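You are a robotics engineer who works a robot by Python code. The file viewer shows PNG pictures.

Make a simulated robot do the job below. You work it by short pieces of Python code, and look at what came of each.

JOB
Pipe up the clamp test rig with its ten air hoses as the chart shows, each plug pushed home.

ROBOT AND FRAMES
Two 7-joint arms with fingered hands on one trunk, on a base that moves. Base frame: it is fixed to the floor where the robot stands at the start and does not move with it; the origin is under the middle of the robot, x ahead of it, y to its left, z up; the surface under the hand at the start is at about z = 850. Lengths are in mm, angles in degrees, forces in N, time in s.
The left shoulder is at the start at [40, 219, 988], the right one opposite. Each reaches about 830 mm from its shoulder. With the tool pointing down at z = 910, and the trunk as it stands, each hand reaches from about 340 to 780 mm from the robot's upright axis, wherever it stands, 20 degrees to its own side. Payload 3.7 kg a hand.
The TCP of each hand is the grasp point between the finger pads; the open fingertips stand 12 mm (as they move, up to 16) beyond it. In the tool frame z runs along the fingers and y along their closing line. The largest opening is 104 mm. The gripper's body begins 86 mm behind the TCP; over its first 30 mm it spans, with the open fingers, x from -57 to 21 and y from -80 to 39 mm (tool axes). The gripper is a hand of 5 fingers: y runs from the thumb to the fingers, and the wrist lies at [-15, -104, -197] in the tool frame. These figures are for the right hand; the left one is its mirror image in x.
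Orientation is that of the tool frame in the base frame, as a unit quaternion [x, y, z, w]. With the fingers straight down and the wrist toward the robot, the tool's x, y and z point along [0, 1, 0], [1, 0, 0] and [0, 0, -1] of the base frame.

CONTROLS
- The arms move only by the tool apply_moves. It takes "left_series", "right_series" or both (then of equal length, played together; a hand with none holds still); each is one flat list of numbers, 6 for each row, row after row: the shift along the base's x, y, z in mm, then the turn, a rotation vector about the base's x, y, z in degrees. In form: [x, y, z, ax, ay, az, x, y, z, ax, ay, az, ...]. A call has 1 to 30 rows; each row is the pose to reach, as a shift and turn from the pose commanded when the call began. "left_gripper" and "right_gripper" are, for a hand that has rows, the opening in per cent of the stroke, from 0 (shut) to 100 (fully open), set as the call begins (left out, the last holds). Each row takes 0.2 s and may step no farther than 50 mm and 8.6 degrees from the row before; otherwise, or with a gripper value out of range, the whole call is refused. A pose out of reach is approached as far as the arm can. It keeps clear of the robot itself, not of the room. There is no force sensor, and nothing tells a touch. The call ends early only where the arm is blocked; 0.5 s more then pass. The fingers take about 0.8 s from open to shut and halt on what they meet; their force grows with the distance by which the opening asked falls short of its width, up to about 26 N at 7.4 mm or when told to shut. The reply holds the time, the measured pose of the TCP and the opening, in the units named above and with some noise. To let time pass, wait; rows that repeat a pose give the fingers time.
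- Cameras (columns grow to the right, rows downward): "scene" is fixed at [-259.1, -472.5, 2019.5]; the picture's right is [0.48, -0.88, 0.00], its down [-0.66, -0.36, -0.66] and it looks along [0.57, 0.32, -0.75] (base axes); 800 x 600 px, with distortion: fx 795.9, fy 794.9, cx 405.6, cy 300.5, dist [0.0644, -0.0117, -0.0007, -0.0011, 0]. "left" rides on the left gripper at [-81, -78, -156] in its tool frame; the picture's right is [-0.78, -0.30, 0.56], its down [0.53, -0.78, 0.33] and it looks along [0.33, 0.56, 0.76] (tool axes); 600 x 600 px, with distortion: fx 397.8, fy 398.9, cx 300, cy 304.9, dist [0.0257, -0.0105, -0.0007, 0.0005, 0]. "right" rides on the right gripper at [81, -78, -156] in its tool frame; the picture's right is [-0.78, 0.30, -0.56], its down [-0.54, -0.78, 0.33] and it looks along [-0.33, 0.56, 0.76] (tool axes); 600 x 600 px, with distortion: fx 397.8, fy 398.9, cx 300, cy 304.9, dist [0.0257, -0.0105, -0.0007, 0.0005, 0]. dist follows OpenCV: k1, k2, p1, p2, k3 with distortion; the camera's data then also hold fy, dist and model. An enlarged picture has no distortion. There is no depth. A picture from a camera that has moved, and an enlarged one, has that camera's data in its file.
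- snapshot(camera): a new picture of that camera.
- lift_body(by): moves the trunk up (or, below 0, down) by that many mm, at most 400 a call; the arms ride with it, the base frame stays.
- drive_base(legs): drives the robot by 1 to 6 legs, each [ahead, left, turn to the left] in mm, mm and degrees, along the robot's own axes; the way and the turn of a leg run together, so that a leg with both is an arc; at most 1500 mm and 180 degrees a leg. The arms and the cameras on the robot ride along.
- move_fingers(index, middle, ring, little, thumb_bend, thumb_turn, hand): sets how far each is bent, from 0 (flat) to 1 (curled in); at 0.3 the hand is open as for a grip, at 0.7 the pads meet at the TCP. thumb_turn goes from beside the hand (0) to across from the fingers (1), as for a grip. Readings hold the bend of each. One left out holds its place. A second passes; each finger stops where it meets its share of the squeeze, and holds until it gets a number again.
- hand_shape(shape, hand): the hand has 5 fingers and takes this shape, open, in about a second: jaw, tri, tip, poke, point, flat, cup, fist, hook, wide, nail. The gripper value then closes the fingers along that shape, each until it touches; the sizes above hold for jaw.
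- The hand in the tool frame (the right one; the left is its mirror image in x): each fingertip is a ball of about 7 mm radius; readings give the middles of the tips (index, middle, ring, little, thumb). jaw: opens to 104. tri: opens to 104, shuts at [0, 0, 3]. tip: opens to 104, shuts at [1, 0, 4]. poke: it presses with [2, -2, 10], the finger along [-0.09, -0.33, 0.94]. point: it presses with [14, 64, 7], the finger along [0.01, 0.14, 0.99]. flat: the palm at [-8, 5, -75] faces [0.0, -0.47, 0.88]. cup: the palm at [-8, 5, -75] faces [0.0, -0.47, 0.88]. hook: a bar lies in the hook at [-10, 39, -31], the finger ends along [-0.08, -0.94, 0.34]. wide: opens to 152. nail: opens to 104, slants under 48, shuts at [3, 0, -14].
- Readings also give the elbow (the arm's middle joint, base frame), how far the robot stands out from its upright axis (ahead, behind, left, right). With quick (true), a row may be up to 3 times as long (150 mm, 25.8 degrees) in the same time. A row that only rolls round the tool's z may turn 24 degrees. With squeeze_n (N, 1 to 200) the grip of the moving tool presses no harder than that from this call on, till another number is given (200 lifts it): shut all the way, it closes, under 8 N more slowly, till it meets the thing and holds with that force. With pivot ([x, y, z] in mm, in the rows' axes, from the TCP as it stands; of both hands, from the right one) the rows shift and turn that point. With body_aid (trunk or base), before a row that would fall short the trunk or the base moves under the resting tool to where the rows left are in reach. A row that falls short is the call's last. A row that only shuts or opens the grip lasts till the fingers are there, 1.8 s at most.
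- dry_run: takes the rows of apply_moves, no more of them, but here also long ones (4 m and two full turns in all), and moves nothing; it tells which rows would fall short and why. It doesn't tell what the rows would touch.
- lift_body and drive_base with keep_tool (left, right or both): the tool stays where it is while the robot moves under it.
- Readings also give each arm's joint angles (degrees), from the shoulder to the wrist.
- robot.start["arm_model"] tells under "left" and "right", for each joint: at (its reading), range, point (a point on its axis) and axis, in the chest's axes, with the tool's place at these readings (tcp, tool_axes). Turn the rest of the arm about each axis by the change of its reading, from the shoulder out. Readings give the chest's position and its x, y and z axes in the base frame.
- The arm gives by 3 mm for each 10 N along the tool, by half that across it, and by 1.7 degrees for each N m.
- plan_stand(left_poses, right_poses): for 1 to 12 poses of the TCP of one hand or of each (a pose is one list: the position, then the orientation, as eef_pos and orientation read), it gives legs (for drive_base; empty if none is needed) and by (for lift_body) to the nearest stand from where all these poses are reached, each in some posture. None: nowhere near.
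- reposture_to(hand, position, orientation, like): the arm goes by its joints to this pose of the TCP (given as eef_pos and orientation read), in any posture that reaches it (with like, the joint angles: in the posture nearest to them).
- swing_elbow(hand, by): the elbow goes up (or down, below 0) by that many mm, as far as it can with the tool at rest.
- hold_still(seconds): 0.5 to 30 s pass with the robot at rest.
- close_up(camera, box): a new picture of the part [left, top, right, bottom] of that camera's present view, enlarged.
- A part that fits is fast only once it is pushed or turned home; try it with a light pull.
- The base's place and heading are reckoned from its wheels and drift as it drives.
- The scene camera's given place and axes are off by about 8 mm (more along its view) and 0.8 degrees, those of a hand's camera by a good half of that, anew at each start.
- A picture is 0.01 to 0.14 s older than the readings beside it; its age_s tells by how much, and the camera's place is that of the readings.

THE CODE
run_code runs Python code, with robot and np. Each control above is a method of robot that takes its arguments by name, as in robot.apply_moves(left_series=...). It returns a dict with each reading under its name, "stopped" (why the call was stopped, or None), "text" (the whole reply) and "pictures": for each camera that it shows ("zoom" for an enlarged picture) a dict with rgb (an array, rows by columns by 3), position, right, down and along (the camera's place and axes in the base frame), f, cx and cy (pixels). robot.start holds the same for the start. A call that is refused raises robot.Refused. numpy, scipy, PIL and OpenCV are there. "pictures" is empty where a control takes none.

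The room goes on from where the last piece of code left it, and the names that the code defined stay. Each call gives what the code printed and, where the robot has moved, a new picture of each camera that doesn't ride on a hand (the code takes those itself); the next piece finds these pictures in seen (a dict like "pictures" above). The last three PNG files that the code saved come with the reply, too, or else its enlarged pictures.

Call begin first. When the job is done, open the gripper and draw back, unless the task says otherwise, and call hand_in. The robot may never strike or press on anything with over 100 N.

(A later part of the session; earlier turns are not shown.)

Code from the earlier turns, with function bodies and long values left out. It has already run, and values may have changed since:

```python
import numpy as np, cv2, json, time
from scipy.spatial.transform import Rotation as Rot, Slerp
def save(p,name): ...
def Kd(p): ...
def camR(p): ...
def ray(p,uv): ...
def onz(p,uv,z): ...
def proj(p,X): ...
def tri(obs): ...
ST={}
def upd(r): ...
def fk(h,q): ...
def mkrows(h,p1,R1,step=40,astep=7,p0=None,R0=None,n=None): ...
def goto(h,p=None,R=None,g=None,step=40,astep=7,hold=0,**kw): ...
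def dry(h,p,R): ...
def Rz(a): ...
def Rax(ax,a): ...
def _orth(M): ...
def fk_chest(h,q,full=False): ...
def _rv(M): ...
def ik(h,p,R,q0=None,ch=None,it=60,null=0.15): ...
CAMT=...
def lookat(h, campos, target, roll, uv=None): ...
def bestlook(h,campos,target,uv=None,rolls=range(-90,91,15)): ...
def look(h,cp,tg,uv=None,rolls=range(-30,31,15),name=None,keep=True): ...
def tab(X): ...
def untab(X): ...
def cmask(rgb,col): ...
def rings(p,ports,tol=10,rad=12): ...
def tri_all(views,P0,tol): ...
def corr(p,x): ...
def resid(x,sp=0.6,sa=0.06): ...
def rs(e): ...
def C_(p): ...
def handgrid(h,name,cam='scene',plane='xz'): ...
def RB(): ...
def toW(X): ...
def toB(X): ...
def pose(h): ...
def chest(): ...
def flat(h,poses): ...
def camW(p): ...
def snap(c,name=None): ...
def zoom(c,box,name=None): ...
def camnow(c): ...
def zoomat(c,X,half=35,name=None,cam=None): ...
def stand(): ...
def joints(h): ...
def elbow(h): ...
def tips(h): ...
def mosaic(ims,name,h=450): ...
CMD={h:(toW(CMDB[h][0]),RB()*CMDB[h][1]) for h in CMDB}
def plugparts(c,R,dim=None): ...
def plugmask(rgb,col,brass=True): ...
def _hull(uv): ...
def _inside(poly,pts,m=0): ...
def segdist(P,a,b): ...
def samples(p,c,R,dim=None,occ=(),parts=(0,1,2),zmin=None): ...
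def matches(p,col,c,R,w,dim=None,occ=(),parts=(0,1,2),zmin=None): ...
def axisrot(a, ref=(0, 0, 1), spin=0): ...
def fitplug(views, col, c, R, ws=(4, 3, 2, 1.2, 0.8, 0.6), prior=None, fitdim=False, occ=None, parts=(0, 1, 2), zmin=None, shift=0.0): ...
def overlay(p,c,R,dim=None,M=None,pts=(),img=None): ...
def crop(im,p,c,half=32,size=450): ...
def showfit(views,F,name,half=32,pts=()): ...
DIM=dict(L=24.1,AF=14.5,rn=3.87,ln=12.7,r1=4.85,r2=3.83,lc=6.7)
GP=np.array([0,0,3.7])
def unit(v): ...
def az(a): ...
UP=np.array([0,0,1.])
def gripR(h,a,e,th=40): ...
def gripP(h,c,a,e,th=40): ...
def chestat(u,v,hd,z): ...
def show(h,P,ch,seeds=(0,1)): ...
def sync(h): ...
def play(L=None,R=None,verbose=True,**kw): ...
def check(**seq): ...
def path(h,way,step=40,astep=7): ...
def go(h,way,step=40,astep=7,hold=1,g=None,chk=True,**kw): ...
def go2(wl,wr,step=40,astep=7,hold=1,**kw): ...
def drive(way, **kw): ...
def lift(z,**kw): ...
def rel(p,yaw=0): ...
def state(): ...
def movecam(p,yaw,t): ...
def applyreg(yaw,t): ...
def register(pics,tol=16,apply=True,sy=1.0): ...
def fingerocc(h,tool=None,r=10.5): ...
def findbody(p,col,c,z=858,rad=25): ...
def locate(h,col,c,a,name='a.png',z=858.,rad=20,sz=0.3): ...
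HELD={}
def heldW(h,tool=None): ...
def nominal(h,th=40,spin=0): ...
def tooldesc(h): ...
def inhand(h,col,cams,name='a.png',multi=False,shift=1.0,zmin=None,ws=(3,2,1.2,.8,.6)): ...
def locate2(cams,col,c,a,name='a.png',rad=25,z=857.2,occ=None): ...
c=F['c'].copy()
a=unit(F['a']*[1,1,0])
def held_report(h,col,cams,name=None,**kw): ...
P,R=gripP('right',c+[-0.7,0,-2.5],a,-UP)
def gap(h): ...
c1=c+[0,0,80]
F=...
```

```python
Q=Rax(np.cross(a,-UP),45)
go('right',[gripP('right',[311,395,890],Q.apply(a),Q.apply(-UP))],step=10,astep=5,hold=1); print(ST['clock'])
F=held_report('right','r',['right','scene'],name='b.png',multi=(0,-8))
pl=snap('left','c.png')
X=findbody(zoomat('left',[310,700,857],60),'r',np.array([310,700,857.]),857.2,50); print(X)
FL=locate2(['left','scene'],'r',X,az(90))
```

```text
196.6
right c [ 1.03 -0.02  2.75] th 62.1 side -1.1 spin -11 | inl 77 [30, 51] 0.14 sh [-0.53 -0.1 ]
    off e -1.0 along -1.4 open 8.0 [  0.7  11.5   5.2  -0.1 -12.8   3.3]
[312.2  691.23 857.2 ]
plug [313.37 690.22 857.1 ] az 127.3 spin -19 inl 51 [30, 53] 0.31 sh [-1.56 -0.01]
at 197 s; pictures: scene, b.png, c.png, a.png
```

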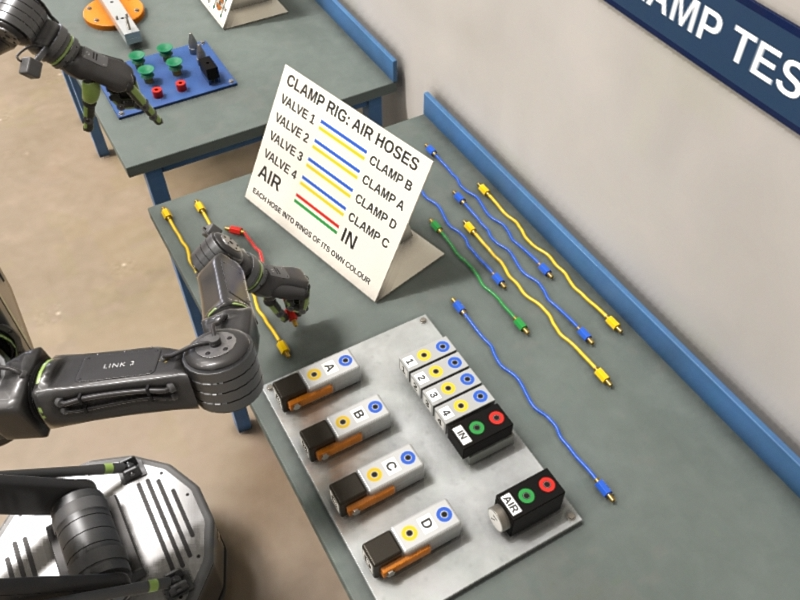

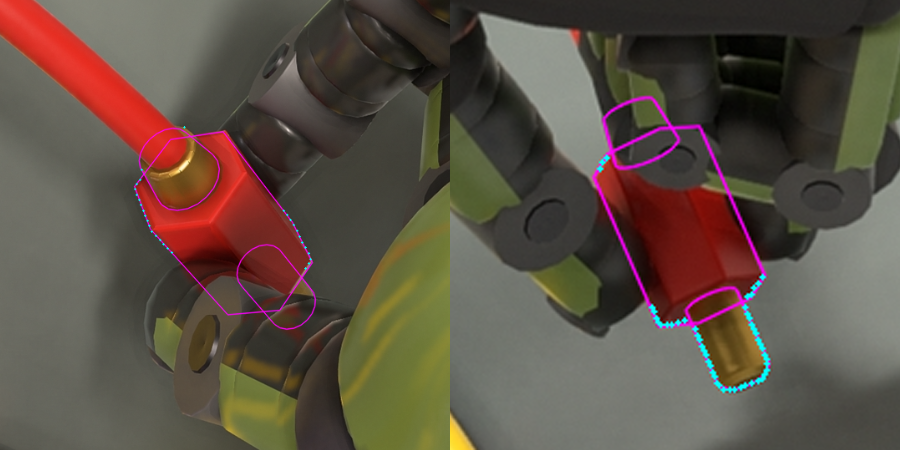

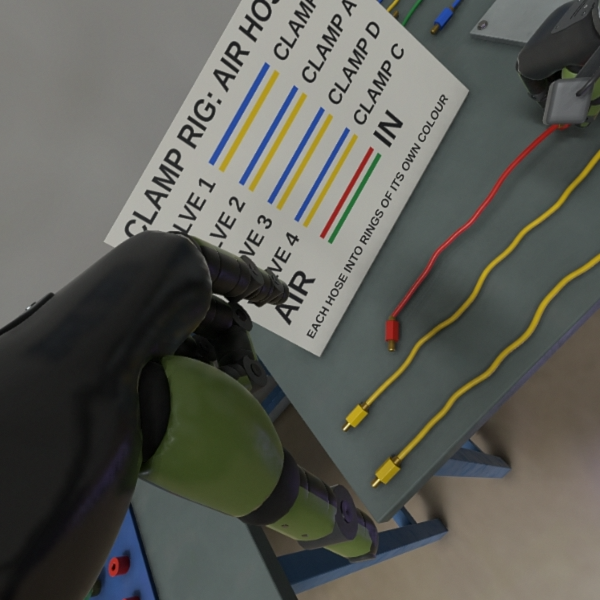

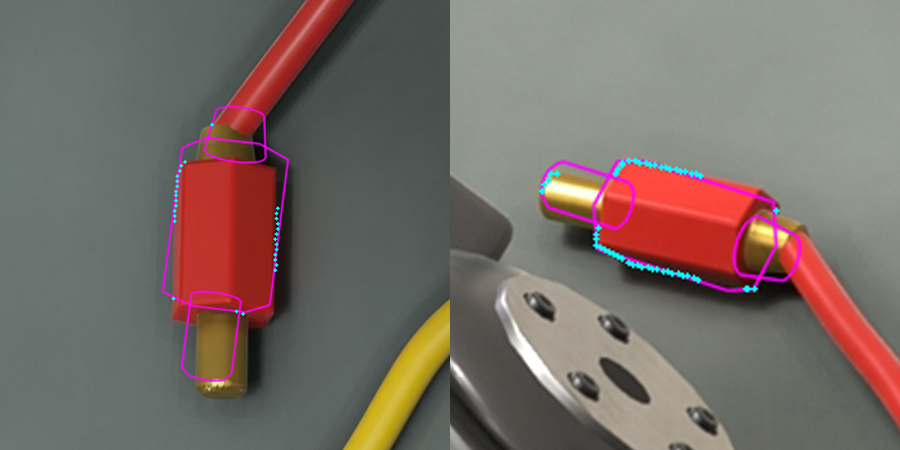

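```python
FL=locate2(['left','scene'],'r',X,az(135))
cl=FL['c'].copy(); al=unit(FL['a']*[1,1,0])
ch=chest()
for th in (40,50):
    PL=gripP('left',cl,al,-UP,th); q,e,m=ik('left',*PL); print(th,q,e,m,'cam',PL[0]+PL[1].apply(CAMT['left'][0]),'wrist',PL[0]+PL[1].apply([15,-104,-197]))
print('right cam',pose('right')[0]+pose('right')[1].apply(CAMT['right'][0]),'wrist',pose('right')[0]+pose('right')[1].apply([-15,-104,-197]))
```

```text
plug [311.5  692.3  856.94] az 133.4 spin -1 inl 199 [117, 111] 0.18 sh [-4.62 -0.46]
40 [  90.13    2.75 -121.17   58.68   70.94 -111.15   78.2 ] 8.795460336668836e-05 3.8502496626828844 cam [374.68 512.   897.54] wrist [334.97 516.15 997.44]
50 [  93.8     9.04 -119.5    69.9    72.12 -106.21   87.9 ] 4.67050418600156e-05 8.791255743439407 cam [368.01 519.05 927.21] wrist [ 316.7   535.46 1020.33]
right cam [ 236.14  492.49 1041.3 ] wrist [ 207.91  401.03 1090.39]
at 197 s; pictures: a.png
```

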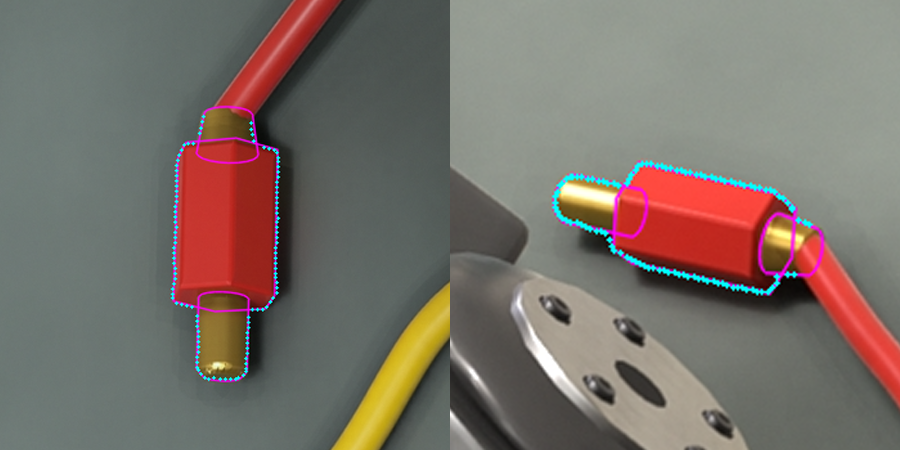

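```python
go('right',[(CMD['right'][0]+[0,-40,0],None)],step=6,hold=2)
X=findbody(zoomat('left',[310,655,857],60),'r',np.array([310,655,857.]),857.2,50); print(X)
def locate2(cams,col,c,a,name='a.png',rad=25,z=857.2,occ=None,azs=(0,),shift=1.5):
    c=np.array(c,float); vs=[zoomat(k,c,40) for k in cams]
    Xs=[X for X in (findbody(p,col,c,z,rad) for p in vs) if X is not None]
    if not Xs: print('body not found'); Xs=[c]
    pr=lambda c2,R2:[(c2[2]-z)/0.3,R2.apply([0,0,1])[2]/0.01]
    oc=[[] if occ is None else fingerocc(occ)]*len(vs)
    Fs=[fitplug(vs[:1],col,Xs[0],axisrot(Rz(d).apply(a)),prior=pr,occ=oc,ws=(4,3,2,1.2,.8)) for d in azs]
    F=max(Fs,key=lambda F:F['inl'])
    F=fitplug(vs,col,F['c'],F['R'],prior=pr,occ=oc,ws=(4,3,2,1.2,.8,.6),shift=shift); showfit(vs,F,name,half=36)
    y=F['R'].apply([0,1,0]); sp=np.degrees(np.arctan2(np.cross(UP,y)@F['a'],y@UP))
    print('plug',F['c'],'az',round(np.degrees(np.arctan2(F['a'][1],F['a'][0])),1),'spin',round((sp+30)%60-30),'inl',F['inl'],F['n'],round(F['rms'],2),'sh',F['sh'][1:].ravel())
    F['vs']=vs; return F
FL=locate2(['left','scene'],'r',X,az(100),azs=(-15,0,15,30))
snap('left','c.png')
```

```text
[310.6  657.13 857.2 ]
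plug [310.8  657.71 857.02] az 101.4 spin -2 inl 192 [123, 96] 0.17 sh [-4.64 -0.79]
at 199 s; pictures: scene, a.png, c.png
```

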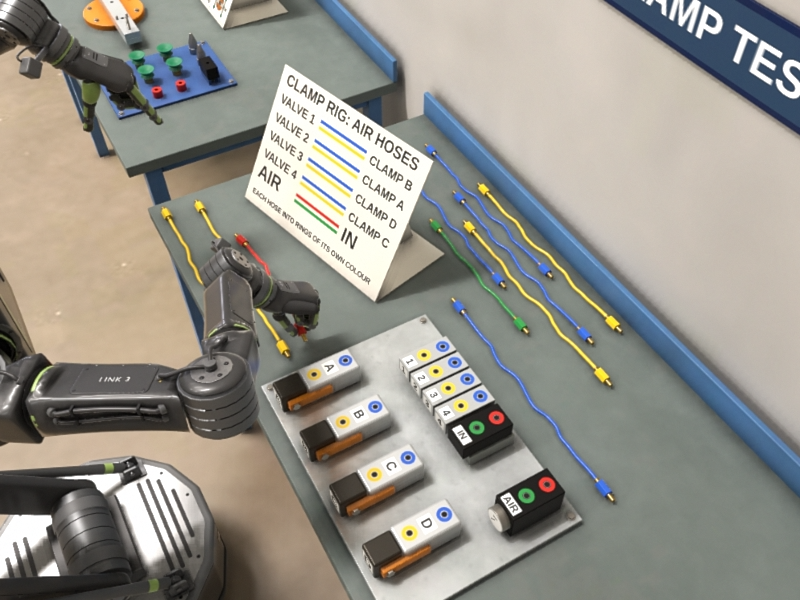

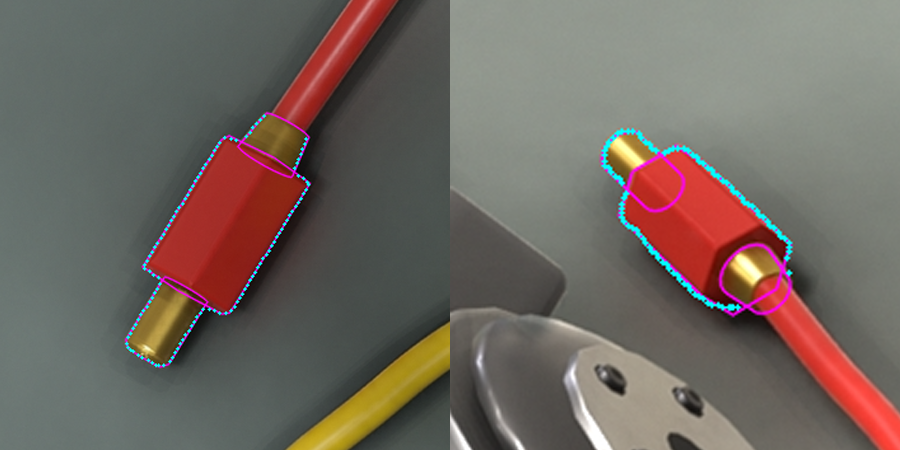

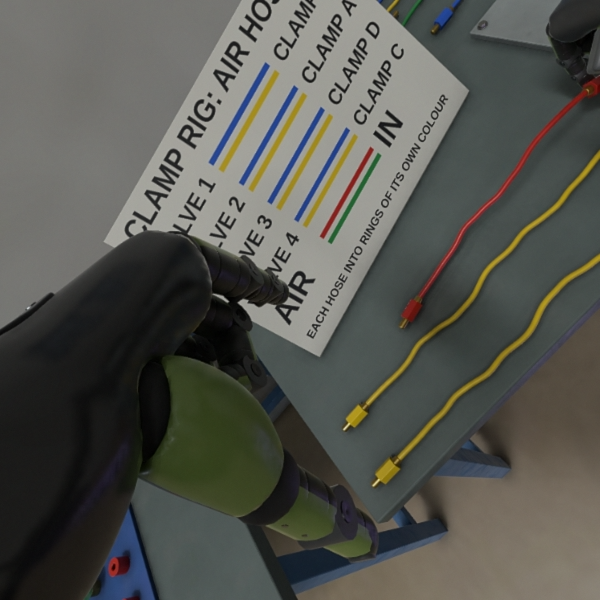

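```python
cl=FL['c'].copy(); al=unit(FL['a']*[1,1,0])
PL=gripP('left',cl+[0,0,70],al,-UP,40)
Q=Rax(np.cross(a,-UP),75); PR=gripP('right',[311,350,905],Q.apply(a),Q.apply(-UP))
def parts(h,P): 
    s=1 if h=='right' else -1
    return P[0]+P[1].apply(CAMT[h][0]),P[0]+P[1].apply([-15*s,-104,-197])
print(parts('left',PL),parts('right',PR))
print(go('right',[PR],step=10,astep=6))
print(go('left',[(np.r_[PL[0][:2]+[-40,30],1050],PL[1]),PL],g=28,hold=2))
state()
FL=locate2(['left'],'r',cl,al,occ='left')
zoomat('scene',[310,500,900],200,'b.png'); snap('left','c.png')
```

```text
(array([268.92, 471.3 , 967.62]), array([ 237.43,  495.85, 1067.52])) (array([ 233.15,  357.68, 1083.97]), array([ 204.81,  253.95, 1080.56]))
True
True
stand [-203.82  486.26    0.85] chest z 1128.9999999999998
left [309.5  653.32 931.6 ] cmd [311.37 654.93 929.4 ] q [ 107.4    7.2 -123.7   91.7   66.7 -102.4   74.3] open 27.6 elbow [ 137.71  734.25 1214.  ]
right [313.  347.5 907.3] cmd [310.96 348.44 908.35] q [  91.2   56.9 -100.8  114.6 -123.2   45.5  -96.9] open 5.9 elbow [  38.79   16.3  1130.1 ]
plug [313.43 643.71 857.2 ] az 102.6 spin -17 inl 20 [24] 0.21 sh []
at 207 s; pictures: scene, a.png, b.png, c.png
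```

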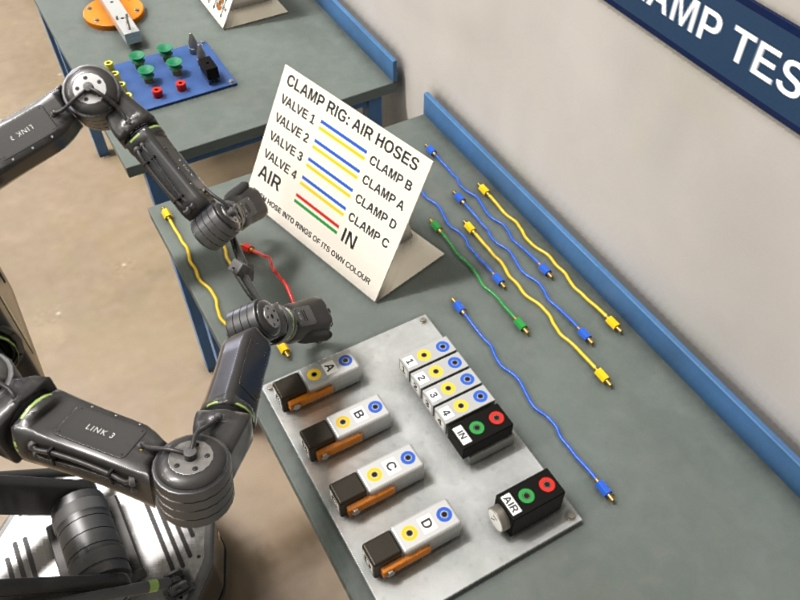

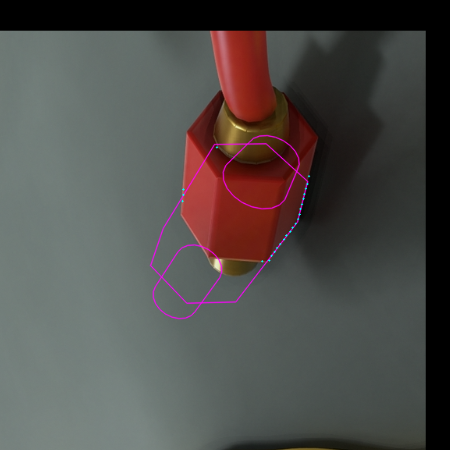

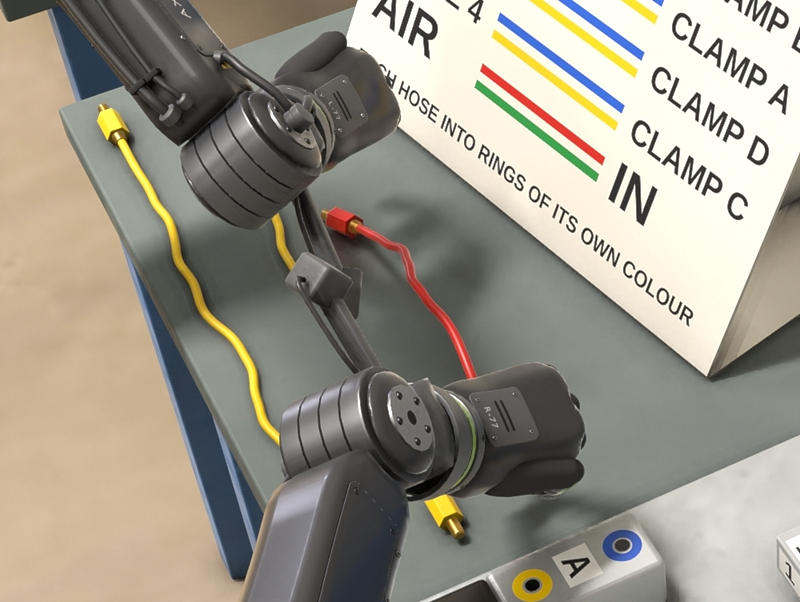

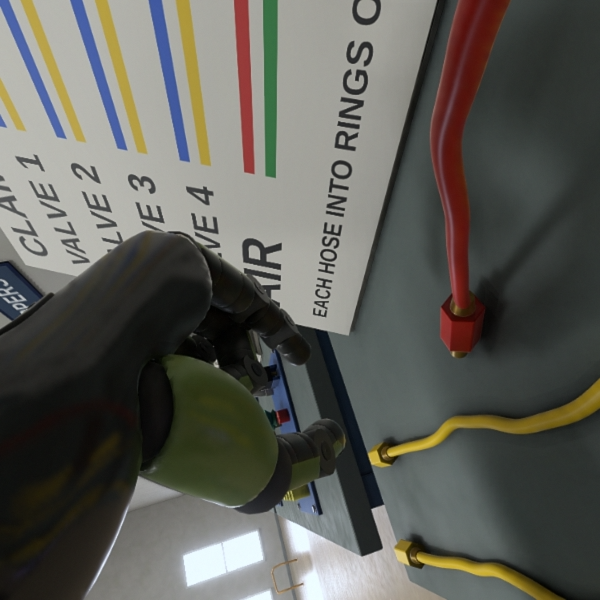

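```python
FL=locate2(['scene','left'],'r',[314,640,857],az(120),occ='left',azs=(-15,0,15))
vs=FL['vs'][::-1]
FL=fitplug(vs,'r',FL['c'],FL['R'],shift=2.5,prior=lambda c2,R2:[(c2[2]-857.2)/0.5],ws=(4,3,2,1.2,.8,.6)); showfit(vs,FL,'a.png'); print(FL['c'],FL['a'],FL['inl'],FL['n'],FL['sh'])
F=held_report('right','r',['right'],name='b.png',multi=(0,-8,-16))
```

```text
plug [316.85 627.61 857.19] az 122.8 spin 8 inl 72 [64, 45] 0.29 sh [ 0.97 -1.11]
[314.71 631.74 857.87] [-0.34  0.9  -0.28] 113 [78, 76] [[ 0.    0.  ]
 [-2.32 -1.7 ]]
right c [2.36 0.11 4.06] th 68.8 side -1.5 spin -11 | inl 30 [30] 0.11 sh []
    off e 0.6 along -1.3 open 5.9 [  0.7  11.5   5.2   1.2 -12.    2.7]
at 216 s; pictures: a.png, b.png
```

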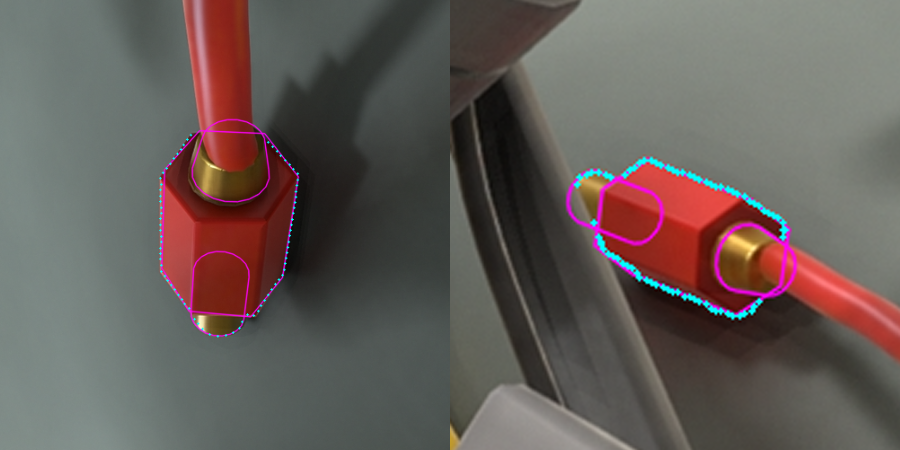

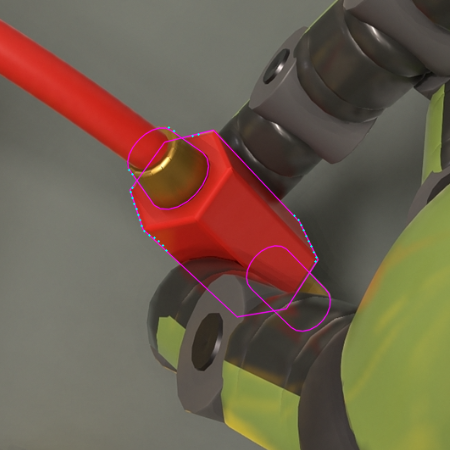

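```python
ZT=849.9
def restprior(c2,R2):
    PP=plugparts(c2,R2); return [(np.concatenate(PP)[:,2].min()-ZT)/0.3]
FL=fitplug(vs,'r',FL['c'],FL['R'],shift=2.5,prior=restprior,ws=(3,2,1.2,.8,.6)); print(FL['c'],FL['a'],FL['inl'],FL['n'],FL['sh'])
cl=FL['c'].copy(); al=FL['a'].copy()
PL=gripP('left',cl+[0,0,35],al,-UP,36); print(ik('left',*PL),parts('left',PL))
print(go('left',[PL],step=15,hold=2))
vs=[zoomat('left',cl,36),zoomat('scene',cl,36)]
FL=fitplug(vs,'r',FL['c'],FL['R'],shift=2.5,prior=restprior,ws=(4,3,2,1.2,.8,.6),occ=[fingerocc('left')]*2); showfit(vs,FL,'a.png'); print(FL['c'],FL['a'],FL['inl'],FL['n'],FL['sh'],pose('left')[0]-PL[0])
```

```text
[313.6  627.68 860.84] [-0.3   0.9  -0.31] 124 [77, 74] [[ 0.    0.  ]
 [-2.11 -0.69]]
(array([ 101.44,    9.19, -117.11,   87.68,   66.14,  -99.51,   83.26]), np.float64(0.018109770017812627), np.float64(15.487389047541015)) (array([290.63, 451.8 , 977.6 ]), array([ 248.84,  494.34, 1067.14]))
True
[306.1  633.84 859.33] [-0.11  0.98 -0.18] 50 [30, 29] [[ 0.    0.  ]
 [-5.56 -3.67]] [-0.74 -2.28 -0.63]
at 222 s; pictures: scene, a.png
```

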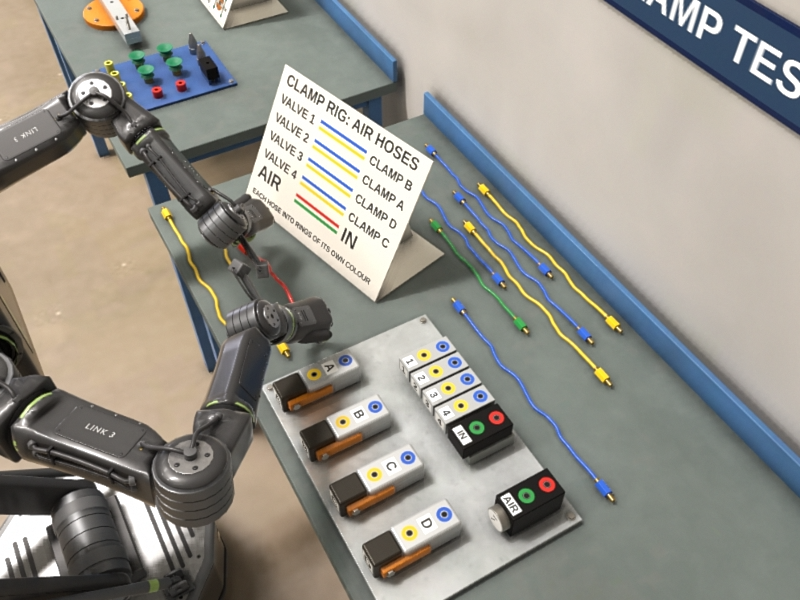

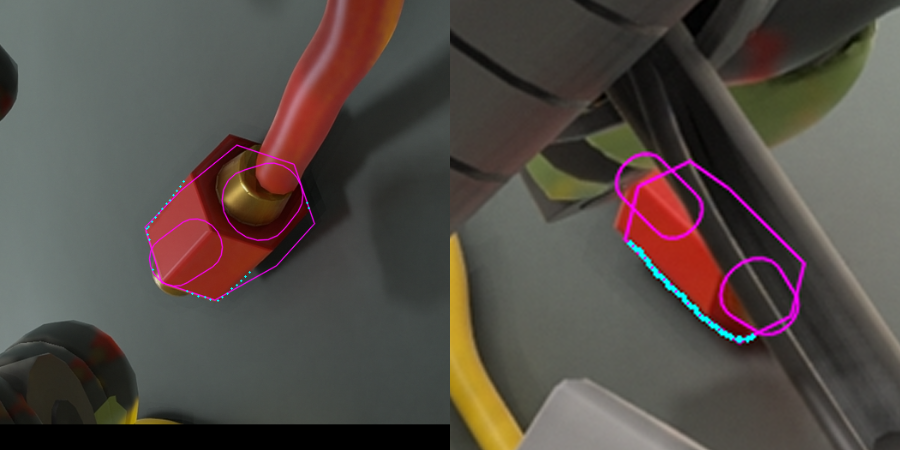

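```python
src12=r'''
_A6=np.radians(np.arange(6)*60.); _AN=np.linspace(0,2*np.pi,16,endpoint=False)
def _ring(r,z,a): return np.c_[r*np.cos(a),r*np.sin(a),np.full(len(a),z)]
def _model():
    d=DIM; rc=d['AF']/np.sqrt(3); L=d['L']/2
    return [np.r_[_ring(rc,-L,_A6),_ring(rc,L,_A6)],
            np.r_[_ring(d['rn'],L,_AN),_ring(d['rn'],L+d['ln']-1.,_AN),_ring(d['rn']-.9,L+d['ln'],_AN)],
            np.r_[_ring(d['r1'],-L,_AN),_ring(d['r2'],-L-d['lc'],_AN)]]
MOD=_model(); MODALL=np.concatenate(MOD); _SL=[slice(0,12),slice(12,60),slice(60,92)]
TIP=np.array([0,0,DIM['L']/2+DIM['ln']])
class View:
    def __init__(s,p,col,occ=()):
        s.p=p; s.C=camR(p); s.o=np.array(p['position'],float); s.f=p['f']; s.c=np.array([p['cx'],p['cy']]); s.col=col; s.occ=occ; s.sh=np.zeros(2)
        m,br=plugmask(p['rgb'],col)
        br=cv2.morphologyEx(br.astype(np.uint8),cv2.MORPH_CLOSE,np.ones((5,5)))
        s.mb=cv2.GaussianBlur(m.astype(np.float32),(0,0),1.0); s.mn=cv2.GaussianBlur(br.astype(np.float32),(0,0),1.0)
        if col=='y': s.mb=s.mn=np.maximum(s.mb,s.mn)
        s.ocs=[]
        for A,B,r in occ:
            Y=(np.array([A,B])-s.o)@s.C
            if Y[:,2].min()>20: s.ocs.append((Y[:,:2]/Y[:,2:]*s.f+s.c,r*s.f/Y[0,2],Y[:,2].mean()))
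    def cam(s,X): return (X-s.o)@s.C-np.r_[s.sh,0]
    def uv(s,X): Y=s.cam(X); return Y[...,:2]/Y[...,2:]*s.f+s.c
    def coarse(s,c,Rs,rng=12,k=2.0):
        Y=s.cam(c); sc=s.f/Y[2]; u0=s.uv(c); hw=int(30*k); W=hw+int(rng*k); z=k/sc
        M=np.array([[z,0,W-z*u0[0]],[0,z,W-z*u0[1]]]); g=max(0.5,0.4/z)
        b=cv2.warpAffine(cv2.GaussianBlur(s.mb,(0,0),g),M,(2*W+1,2*W+1)); n=cv2.warpAffine(cv2.GaussianBlur(s.mn,(0,0),g),M,(2*W+1,2*W+1))
        un=np.maximum(b,n); known=cv2.warpAffine(np.ones_like(s.mb),M,(2*W+1,2*W+1))
        for ab,r,d in s.ocs:
            q=(ab-u0)*z+W; cv2.line(known,tuple(np.round(q[0]).astype(int).tolist()),tuple(np.round(q[1]).astype(int).tolist()),0,max(1,int(2*r*z*0.8)))
        bg=(1-un)*known
        if s.col=='y': b=b-0.6*bg; n=b
        else: b,n=b-0.6*bg-0.5*n*(1-b), n-0.6*bg-0.5*b*(1-n)
        img=cv2.merge([b.astype(np.float32),n.astype(np.float32),(-un).astype(np.float32)]); out=[]; ker=np.ones((7,7),np.uint8)
        for R in Rs:
            Mx=R.as_matrix(); U=(s.uv(c+MODALL@Mx.T)-u0)*z+hw; T=np.zeros((2*hw+1,2*hw+1),np.uint8)
            order=(1,0,2) if Mx[:,2]@(c-s.o)>0 else (2,0,1)
            for j in order:
                cv2.fillConvexPoly(T,cv2.convexHull(np.round(U[_SL[j]]*8).astype(np.int32)),1 if j==0 else 2,8,3)
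            band=(cv2.dilate(T,ker)>0)&(T==0)
            tp=cv2.merge([(T==1).astype(np.float32),(T==2).astype(np.float32)*1.5,band.astype(np.float32)])
            r=cv2.matchTemplate(img,tp,cv2.TM_CCORR); _,mx,_,loc=cv2.minMaxLoc(r)
            d=(np.array(loc)-(W-hw))/k; out.append((mx/k/k,c+s.C[:,:2]@d,R))
        out.sort(key=lambda o:-o[0]); return out
    def match(s,c,R,w,zmin=None):
        Mx=R.as_matrix(); X=c+MODALL@Mx.T; U=s.uv(X); dep=s.cam(c)[2]; sc=s.f/dep
        v=(c-s.o); cosv=Mx[:,2]@v/np.linalg.norm(v); near=2 if cosv>0 else 1
        H=[_hull(U[sl])+sl.start for sl in _SL]; res=[]
        for k in range(3):
            i=H[k]; j=np.roll(i,-1); e=U[j]-U[i]; l=np.linalg.norm(e,axis=1); ok=l>0.25*sc; i,j,e,l=i[ok],j[ok],e[ok],l[ok]
            n=np.c_[e[:,1],-e[:,0]]/l[:,None]; n*=np.sign((n*(U[i]-U[H[k]].mean(0))).sum(1))[:,None]
            m=np.maximum(1,(l/sc/0.8).astype(int)); id_=np.repeat(np.arange(len(i)),m); t=(np.arange(m.sum())-np.repeat(np.cumsum(m)-m,m)+.5)/m[id_]
            q=U[i][id_]+t[:,None]*e[id_]; P=MODALL[i][id_]+t[:,None]*(MODALL[j]-MODALL[i])[id_]; n=n[id_]; ok=np.ones(len(q),bool)
            for k2 in range(3):
                if k2==k: continue
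                hide=(s.col=='y') or (k2==near) or (k2==0 and k!=near) or (k2==0 and abs(cosv)<0.35)
                if hide: ok&=~_inside(U[H[k2]],q,0.5*sc)
            hs=s.uv(np.array([c-Mx[:,2]*18.5,c-Mx[:,2]*32])); ok&=segdist(q,hs[0],hs[1])>3.9*sc
            for ab,r,d in s.ocs:
                ok&=segdist(q,ab[0],ab[1])>(r if d<dep+3 else r*0.55)
            if zmin is not None: ok&=(c[2]+P@Mx[2])>zmin
            q,P,n=q[ok],P[ok],n[ok]
            if not len(q): continue
            W=int(w*sc)+2; ts=np.arange(-W,W+1,1.0); xy=(q[:,None,:]+ts[None,:,None]*n[:,None,:]).astype(np.float32)
            im=s.mb if k==0 else s.mn
            val=cv2.remap(im,xy[...,0],xy[...,1],cv2.INTER_LINEAR,borderMode=cv2.BORDER_REPLICATE)
            cr=(val[:,:-1]>=.5)&(val[:,1:]<.5); tt=ts[None,:-1]+(val[:,:-1]-.5)/np.maximum(val[:,:-1]-val[:,1:],1e-6)
            tt=np.where(cr,tt,1e6); b=np.abs(tt).argmin(1); tb=tt[np.arange(len(q)),b]; ok=tb<1e5
            res.append(np.c_[P,q+np.where(ok,tb,0)[:,None]*n,n,np.full(len(q),k)][ok])
        return np.concatenate(res) if res else np.zeros((0,8))
def refine(vs,c,R,ws=(3,2,1.2,.8,.6),prior=None,shift=1.0,zmin=None):
    c=np.array(c,float); nv=len(vs); sh=[v.sh.copy() for v in vs]; keep=[v.sh for v in vs]; N=6+2*(nv-1); cov=None
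    for w in ws:
        for v,s_ in zip(vs,sh): v.sh=s_
        MM=[v.match(c,R,w,zmin) for v in vs]; sg=max(0.15,w/5)
        for it in range(3):
            Js=[];rs=[]; Mx=R.as_matrix()
            for i,(v,M) in enumerate(zip(vs,MM)):
                if not len(M): continue
                v.sh=sh[i]; D=M[:,:3]@Mx.T; Y=v.cam(c+D); u=Y[:,:2]/Y[:,2:]; n=M[:,5:7]
                r=((u*v.f+v.c-M[:,3:5])*n).sum(1)*Y[:,2]/v.f
                gc=np.c_[n,-(n*u).sum(1)]; g=gc@v.C.T; J=np.zeros((len(M),N)); J[:,:3]=g; J[:,3:6]=np.cross(D,g)/15
                if i: J[:,4+2*i:6+2*i]=-n
                Js.append(J); rs.append(r)
            if not Js: r=np.zeros(0); break
            J=np.concatenate(Js); r=np.concatenate(rs); wt=1/(1+(r/sg)**2)/0.09
            A=(J*wt[:,None]).T@J+np.eye(N)*0.05; b=-(J*wt[:,None]).T@r
            if prior is not None:
                p0=np.asarray(prior(c,R),float); Jp=np.zeros((len(p0),N))
                for k in range(3):
                    d=np.zeros(3); d[k]=0.01; Jp[:,k]=(np.asarray(prior(c+d,R))-p0)*100; Jp[:,3+k]=(np.asarray(prior(c,Rot.from_rotvec(d/15)*R))-p0)*100
                A+=Jp.T@Jp; b-=Jp.T@p0
            for i in range(1,nv):
                sl=slice(4+2*i,6+2*i); A[sl,sl]+=np.eye(2)/shift**2; b[sl]-=sh[i]/shift**2
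            x=np.linalg.solve(A,b); c=c+x[:3]; R=Rot.from_rotvec(x[3:6]/15)*R; cov=A
            for i in range(1,nv): sh[i]=sh[i]+x[4+2*i:6+2*i]
    for v,s_ in zip(vs,keep): v.sh=s_
    return dict(c=c,R=R,a=R.apply([0,0,1]),tip=c+R.apply(TIP),n=[len(m) for m in MM],inl=int((np.abs(r)<0.3).sum()),sh=np.array(sh),M=MM,vs=vs,A=cov)
def draw(F,name,half=32,pts=(),size=450,extra=()):
    ims=[]
    for i,v in enumerate(F['vs']):
        p=corr(v.p,np.r_[F['sh'][i],0,0,0,0]); im=overlay(p,F['c'],F['R'],pts=pts)
        for r in F['M'][i]: cv2.circle(im,(int(round(r[3])),int(round(r[4]))),1,(0,255,255),-1)
        ims.append(crop(im,p,F['c'],half,size))
    mosaic(ims+list(extra),name,size)
def azel(a): return np.array([np.degrees(np.arctan2(a[1],a[0])),np.degrees(np.arcsin(a[2]))])
def restprior(c2,R2): return [((c2[2]+MODALL@R2.as_matrix()[2]).min()-ZT)/0.3]
def onbench(vs,c,az0,daz=(-30,-20,-10,0,10,20,30),pitch=(0,-15),rng=15,top=4,shift=2.0):
    Rs=[axisrot(az(az0+d)*np.cos(np.radians(pt))+UP*np.sin(np.radians(pt))) for d in daz for pt in pitch]
    co=vs[0].coarse(np.array(c,float),Rs,rng); Fs=[]
    for sc,c1,R in co[:top]:
        z=ZT-(MODALL@R.as_matrix()[2]).min(); d=c1-vs[0].o; c1=vs[0].o+d*(z-vs[0].o[2])/d[2]
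        Fs.append(refine(vs[:1],c1,R,prior=restprior,ws=(2.5,1.5,1,.7)))
    F=max(Fs,key=lambda F:F['inl'])
    F=refine(vs,F['c'],F['R'],prior=restprior,shift=shift,ws=(4,3,2,1.2,.8,.6) if len(vs)>1 else (1,.6))
    y=F['R'].apply([0,1,0]); y0=unit(UP-F['a']*F['a'][2]); F['spin']=(np.degrees(np.arctan2(np.cross(y0,y)@F['a'],y@y0))+30)%60-30
    print('plug',F['c'],'az,el',azel(F['a']),'spin %.0f'%F['spin'],'inl',F['inl'],F['n'],'sh',F['sh'][1:].ravel()); return F
'''
exec(src12)
t0=time.time()
vv=[View(vs[0],'r',fingerocc('left'))]
FL=onbench(vv,cl,100); print(time.time()-t0); draw(FL,'a.png')
```

```text
plug [306.85 634.02 859.26] az,el [102.23 -10.58] spin 0 inl 95 [100] sh []
0.6910748481750488
at 222 s; pictures: a.png
```

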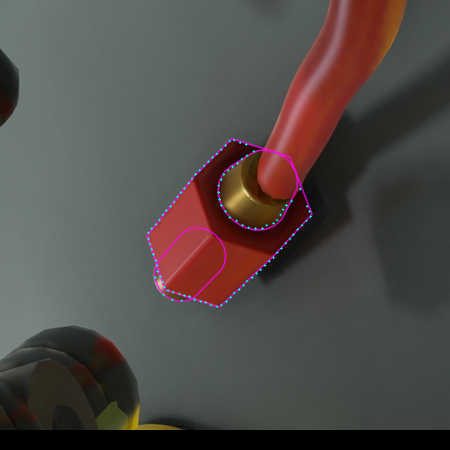

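```python
def seeplug(h,col,c,az0,name='a.png',**kw):
    v=View(zoomat(h,c,38),col,fingerocc(h)); F=onbench([v],c,az0,**kw)
    p,R=v.p['tool']; print('   rel GP',F['c']-p-R.apply(GP),'meas-cmd',p-CMD[h][0])
    if name: draw(F,name,half=38)
    return F
FL=seeplug('left','r',FL['c'],102)
for dz in (18,6):
    al=FL['a']; PL=gripP('left',FL['c']+[0,0,dz],al,-UP,38)
    if not go('left',[PL],step=10,hold=2): break
    FL=seeplug('left','r',FL['c'],azel(al)[0],daz=(-15,0,15))
zoomat('scene',[310,500,900],200,'b.png'); snap('left','c.png')
```

```text
plug [307.   633.51 857.16] az,el [102.37   0.01] spin -0 inl 99 [107] sh []
   rel GP [ -5.87   8.12 -38.04] meas-cmd [-0.74 -2.28 -0.63]
plug [311.5  639.95 856.74] az,el [104.77  -0.04] spin 1 inl 60 [75] sh []
   rel GP [  5.87   6.3  -17.89] meas-cmd [-1.35  0.13 -0.53]
plug [307.33 623.89 857.56] az,el [102.87  -1.09] spin 2 inl 35 [45] sh []
   rel GP [ -3.16 -15.88  -5.56] meas-cmd [-1.02 -0.18  0.38]
at 224 s; pictures: scene, a.png, b.png, c.png
```

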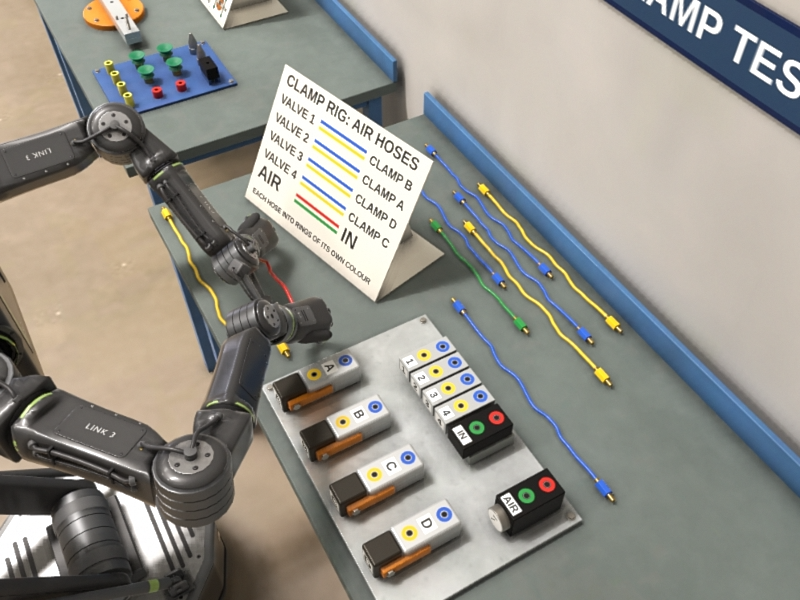

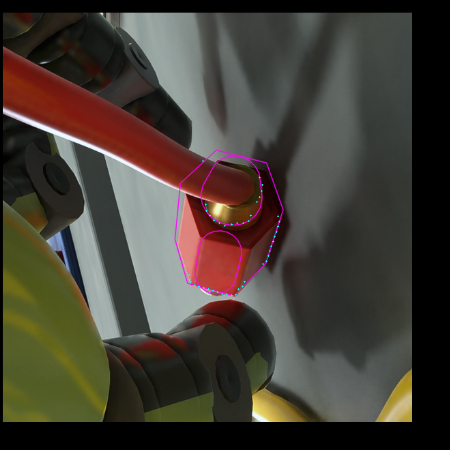

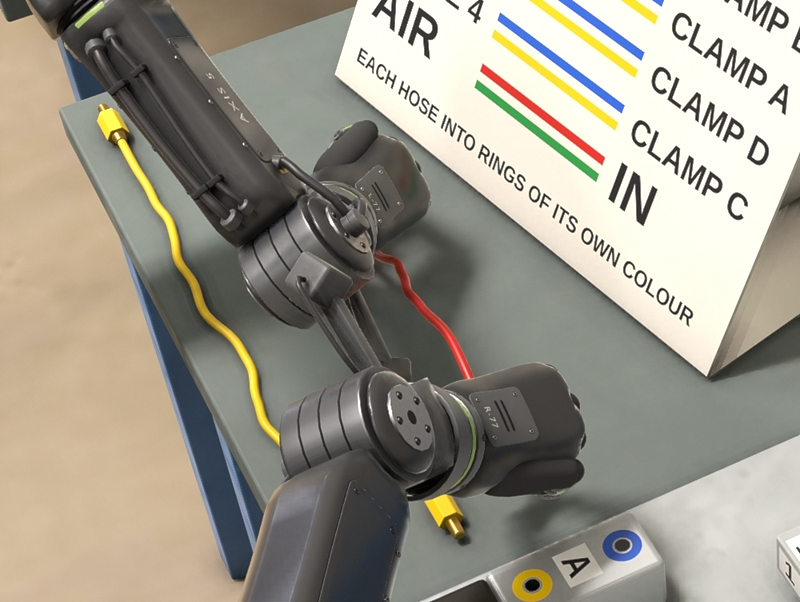

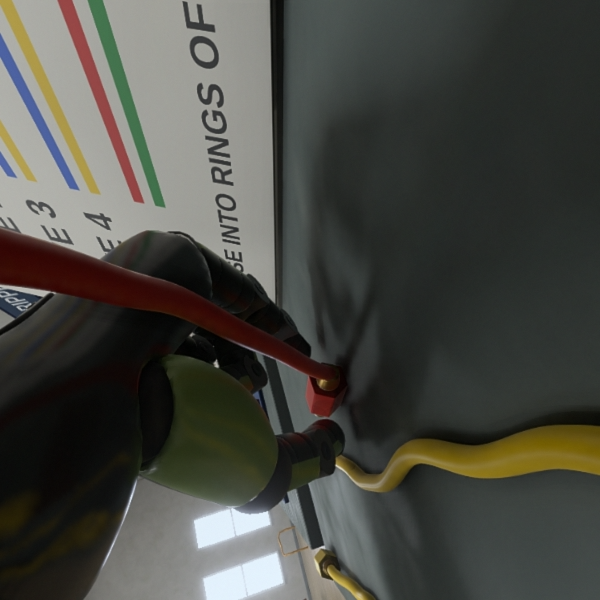

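```python
def nearfit(vs,c,Rs,prior=None,rng=10,top=3,shift=1.0,zmin=None):
    co=vs[0].coarse(np.array(c,float),Rs,rng)
    Fs=[refine(vs[:1],c1,R,prior=prior,ws=(2,1.2,.8),zmin=zmin) for sc,c1,R in co[:top]]
    F=max(Fs,key=lambda F:F['inl'])
    return refine(vs,F['c'],F['R'],prior=prior,shift=shift,ws=(3,2,1.2,.8,.6) if len(vs)>1 else (1,.6),zmin=zmin)
v=View(zoomat('left',[310,638,857],38),'r',fingerocc('left'))
c0=np.array([310,638,857.2])
FL=nearfit([v],c0,[axisrot(az(x)) for x in (95,103,110)],prior=lambda c2,R2:np.r_[(c2-c0)/[8,8,1.],R2.apply([0,0,1])[2]/0.1])
p,R=v.p['tool']; print(FL['c'],azel(FL['a']),FL['inl'],FL['n'],'rel GP',FL['c']-p-R.apply(GP)); draw(FL,'a.png',half=38,pts=p+R.apply(tips('left')[[0,4]]))
```

```text
[307.66 630.83 856.01] [102.88  -0.38] 34 [48] rel GP [-2.83 -8.94 -7.11]
at 224 s; pictures: a.png
```

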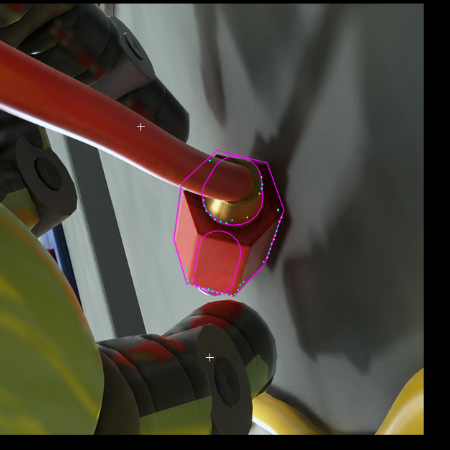

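```python
cl=np.array([307.8,632.5,857.2]); al=az(102.6)
PL=gripP('left',cl+[0,0,-2.5],al,-UP,39)
go('left',[(PL[0]+[0,0,8],PL[1]),PL],step=6,hold=1)
print(pose('left')[0]-PL[0],tips('left')[[0,4]].ravel())
z0=zoomat('left',cl,38)
go('left',[PL],hold=5,g=0,squeeze_n=8)
print(pose('left')[0]-PL[0],tips('left')[[0,4]].ravel())
src13=r'''
def inhand(h,col,cams=None,name='a.png',dth=(0,),dsp=(0,),rng=4,shift=1.0,zmin=None,quiet=False,extra=(),half=32,ws=None):
    if cams is None: cams=[h]
    tool=pose(h); c,Q=heldW(h,tool); oc=fingerocc(h,tool,r=9)
    vs=[View(zoomat(k,c,36),col,oc+(fingerocc(k) if k not in (h,'scene') else [])) for k in cams]
    T=tips(h); m=(T[0]+T[4])/2; Ti=tool[1].inv(); c0,Q0=HELD[h]; a0=Q0.apply([0,0,1])
    def pr(c2,R2):
        cl=Ti.apply(c2-tool[0]); a=(Ti*R2).apply([0,0,1]); return [(cl[1]-m[1])/1.0,(cl[0]-c0[0])/2.5,(cl[2]-c0[2])/2.5,(a[1]-a0[1])/0.07]
    if len(dth)*len(dsp)>1:
        s=-1 if h=='right' else 1
        F=nearfit(vs,c,[Rax(tool[1].apply([0,1,0]),s*d)*Q*Rz(sp) for d in dth for sp in dsp],prior=pr,rng=rng,shift=shift,zmin=zmin)
    else: F=refine(vs,c,Q,prior=pr,shift=shift,zmin=zmin,ws=ws or (3,2,1.2,.8,.6))
    HELD[h]=(Ti.apply(F['c']-tool[0]),Ti*F['R']); c,Q=HELD[h]; a=Q.apply([0,0,1]); e=unit(np.cross([0,1,0],a))*(1 if h=='right' else -1)
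    if not quiet: print('%.0f'%ST['clock'],h,tooldesc(h),'off e %.1f al %.1f gap %.1f'%((c-m)@e,(c-m)@a,gap(h)),'| tilt',F['a'][:2]*57.3,'inl',F['inl'],F['n'],'sh',F['sh'][1:].ravel())
    if name: draw(F,name,half,extra=extra)
    return F
'''
exec(src13)
HELD['left']=nominal('left',39,spin=30)
z1=zoomat('left',cl,38); mosaic([z0,z1],'b.png')
go('left',[(PL[0]+[0,-2,16],PL[1])],step=4,hold=2)
F=inhand('left','r',dth=(-8,0,8),dsp=(-15,0,15,30))
```

```text
[ 2.15 -0.05  2.07] [  0.8  20.9   3.8   1.3 -23.1   3.8]
[ 4.43 -0.26  3.37] [ -1.8  13.5   4.9   0.5 -13.2   2.9]
229 left c [-0.07 -0.18  3.44] th 33.9 side -3.4 spin 22 off e -0.6 al 0.2 gap 27.3 | tilt [-15.83  54.83] inl 27 [38] sh []
at 229 s; pictures: scene, b.png, a.png
```

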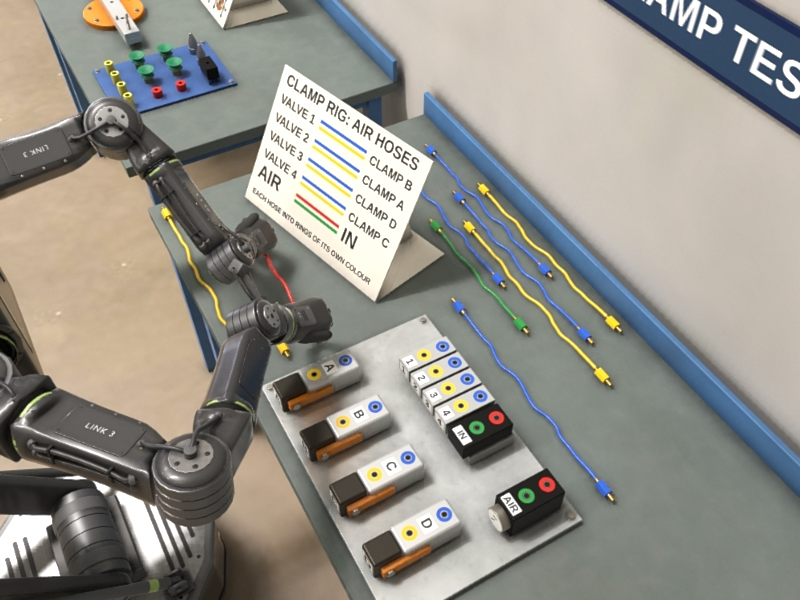

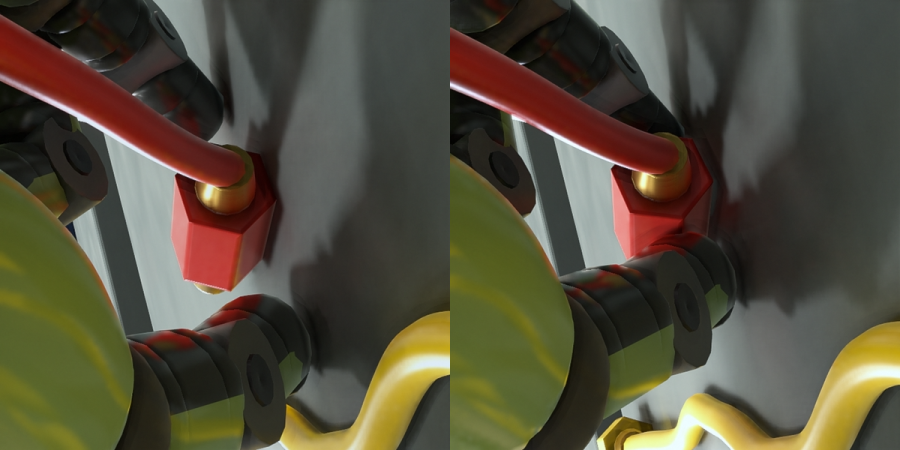

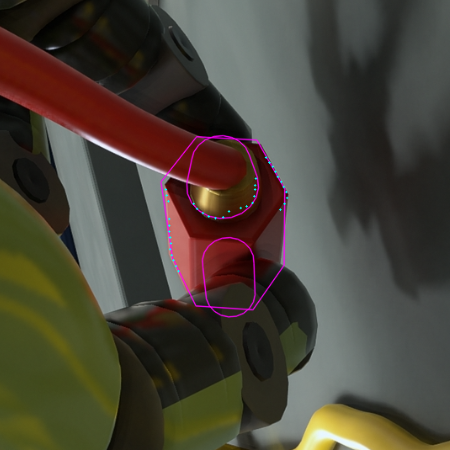

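```python
go('left',[(None,None)],hold=2,g=0,squeeze_n=12)
def pit(a,ang): 
    a=unit(np.array(a)*[1,1,0]); Q=Rax(np.cross(a,-UP),ang); return Q.apply(a),Q.apply(-UP)
wl=[gripP('left',[306,625,930],*pit(az(98),30),39),gripP('left',[303,600,980],*pit(az(92),65),39),gripP('left',[300,575,1010],-UP,az(-90),39)]
wr=[gripP('right',[308,370,940],*pit(a,78)),gripP('right',[304,410,985],*pit(a,85)),gripP('right',[300,445,1010],-UP,az(90))]
print(go2(wl,wr,step=15,astep=6,hold=2))
print(gap('left'),gap('right'))
F1=inhand('right','r',['right','left'],dth=(-20,-10,0,10),name='a.png',shift=2)
F2=inhand('left','r',['left','right'],dth=(-10,0,10),dsp=(-15,0,15),name='b.png',shift=2)
mosaic([snap('left'),snap('right')],'c.png',600)
```

```text
True
26.80540990173439 25.022589794024118
235 right c [2.78 0.58 6.27] th 71.9 side -6.3 spin -10 off e 3.1 al -2.5 gap 25.0 | tilt [ -6.5  -30.12] inl 55 [55, 30] sh [-0.08  0.6 ]
235 left c [0.33 1.47 3.33] th 28.0 side -1.8 spin 18 off e -1.2 al -0.0 gap 26.8 | tilt [ -2.16 -11.13] inl 114 [34, 104] sh [-0.57 -0.78]
at 237 s; pictures: scene, a.png, b.png, c.png
```

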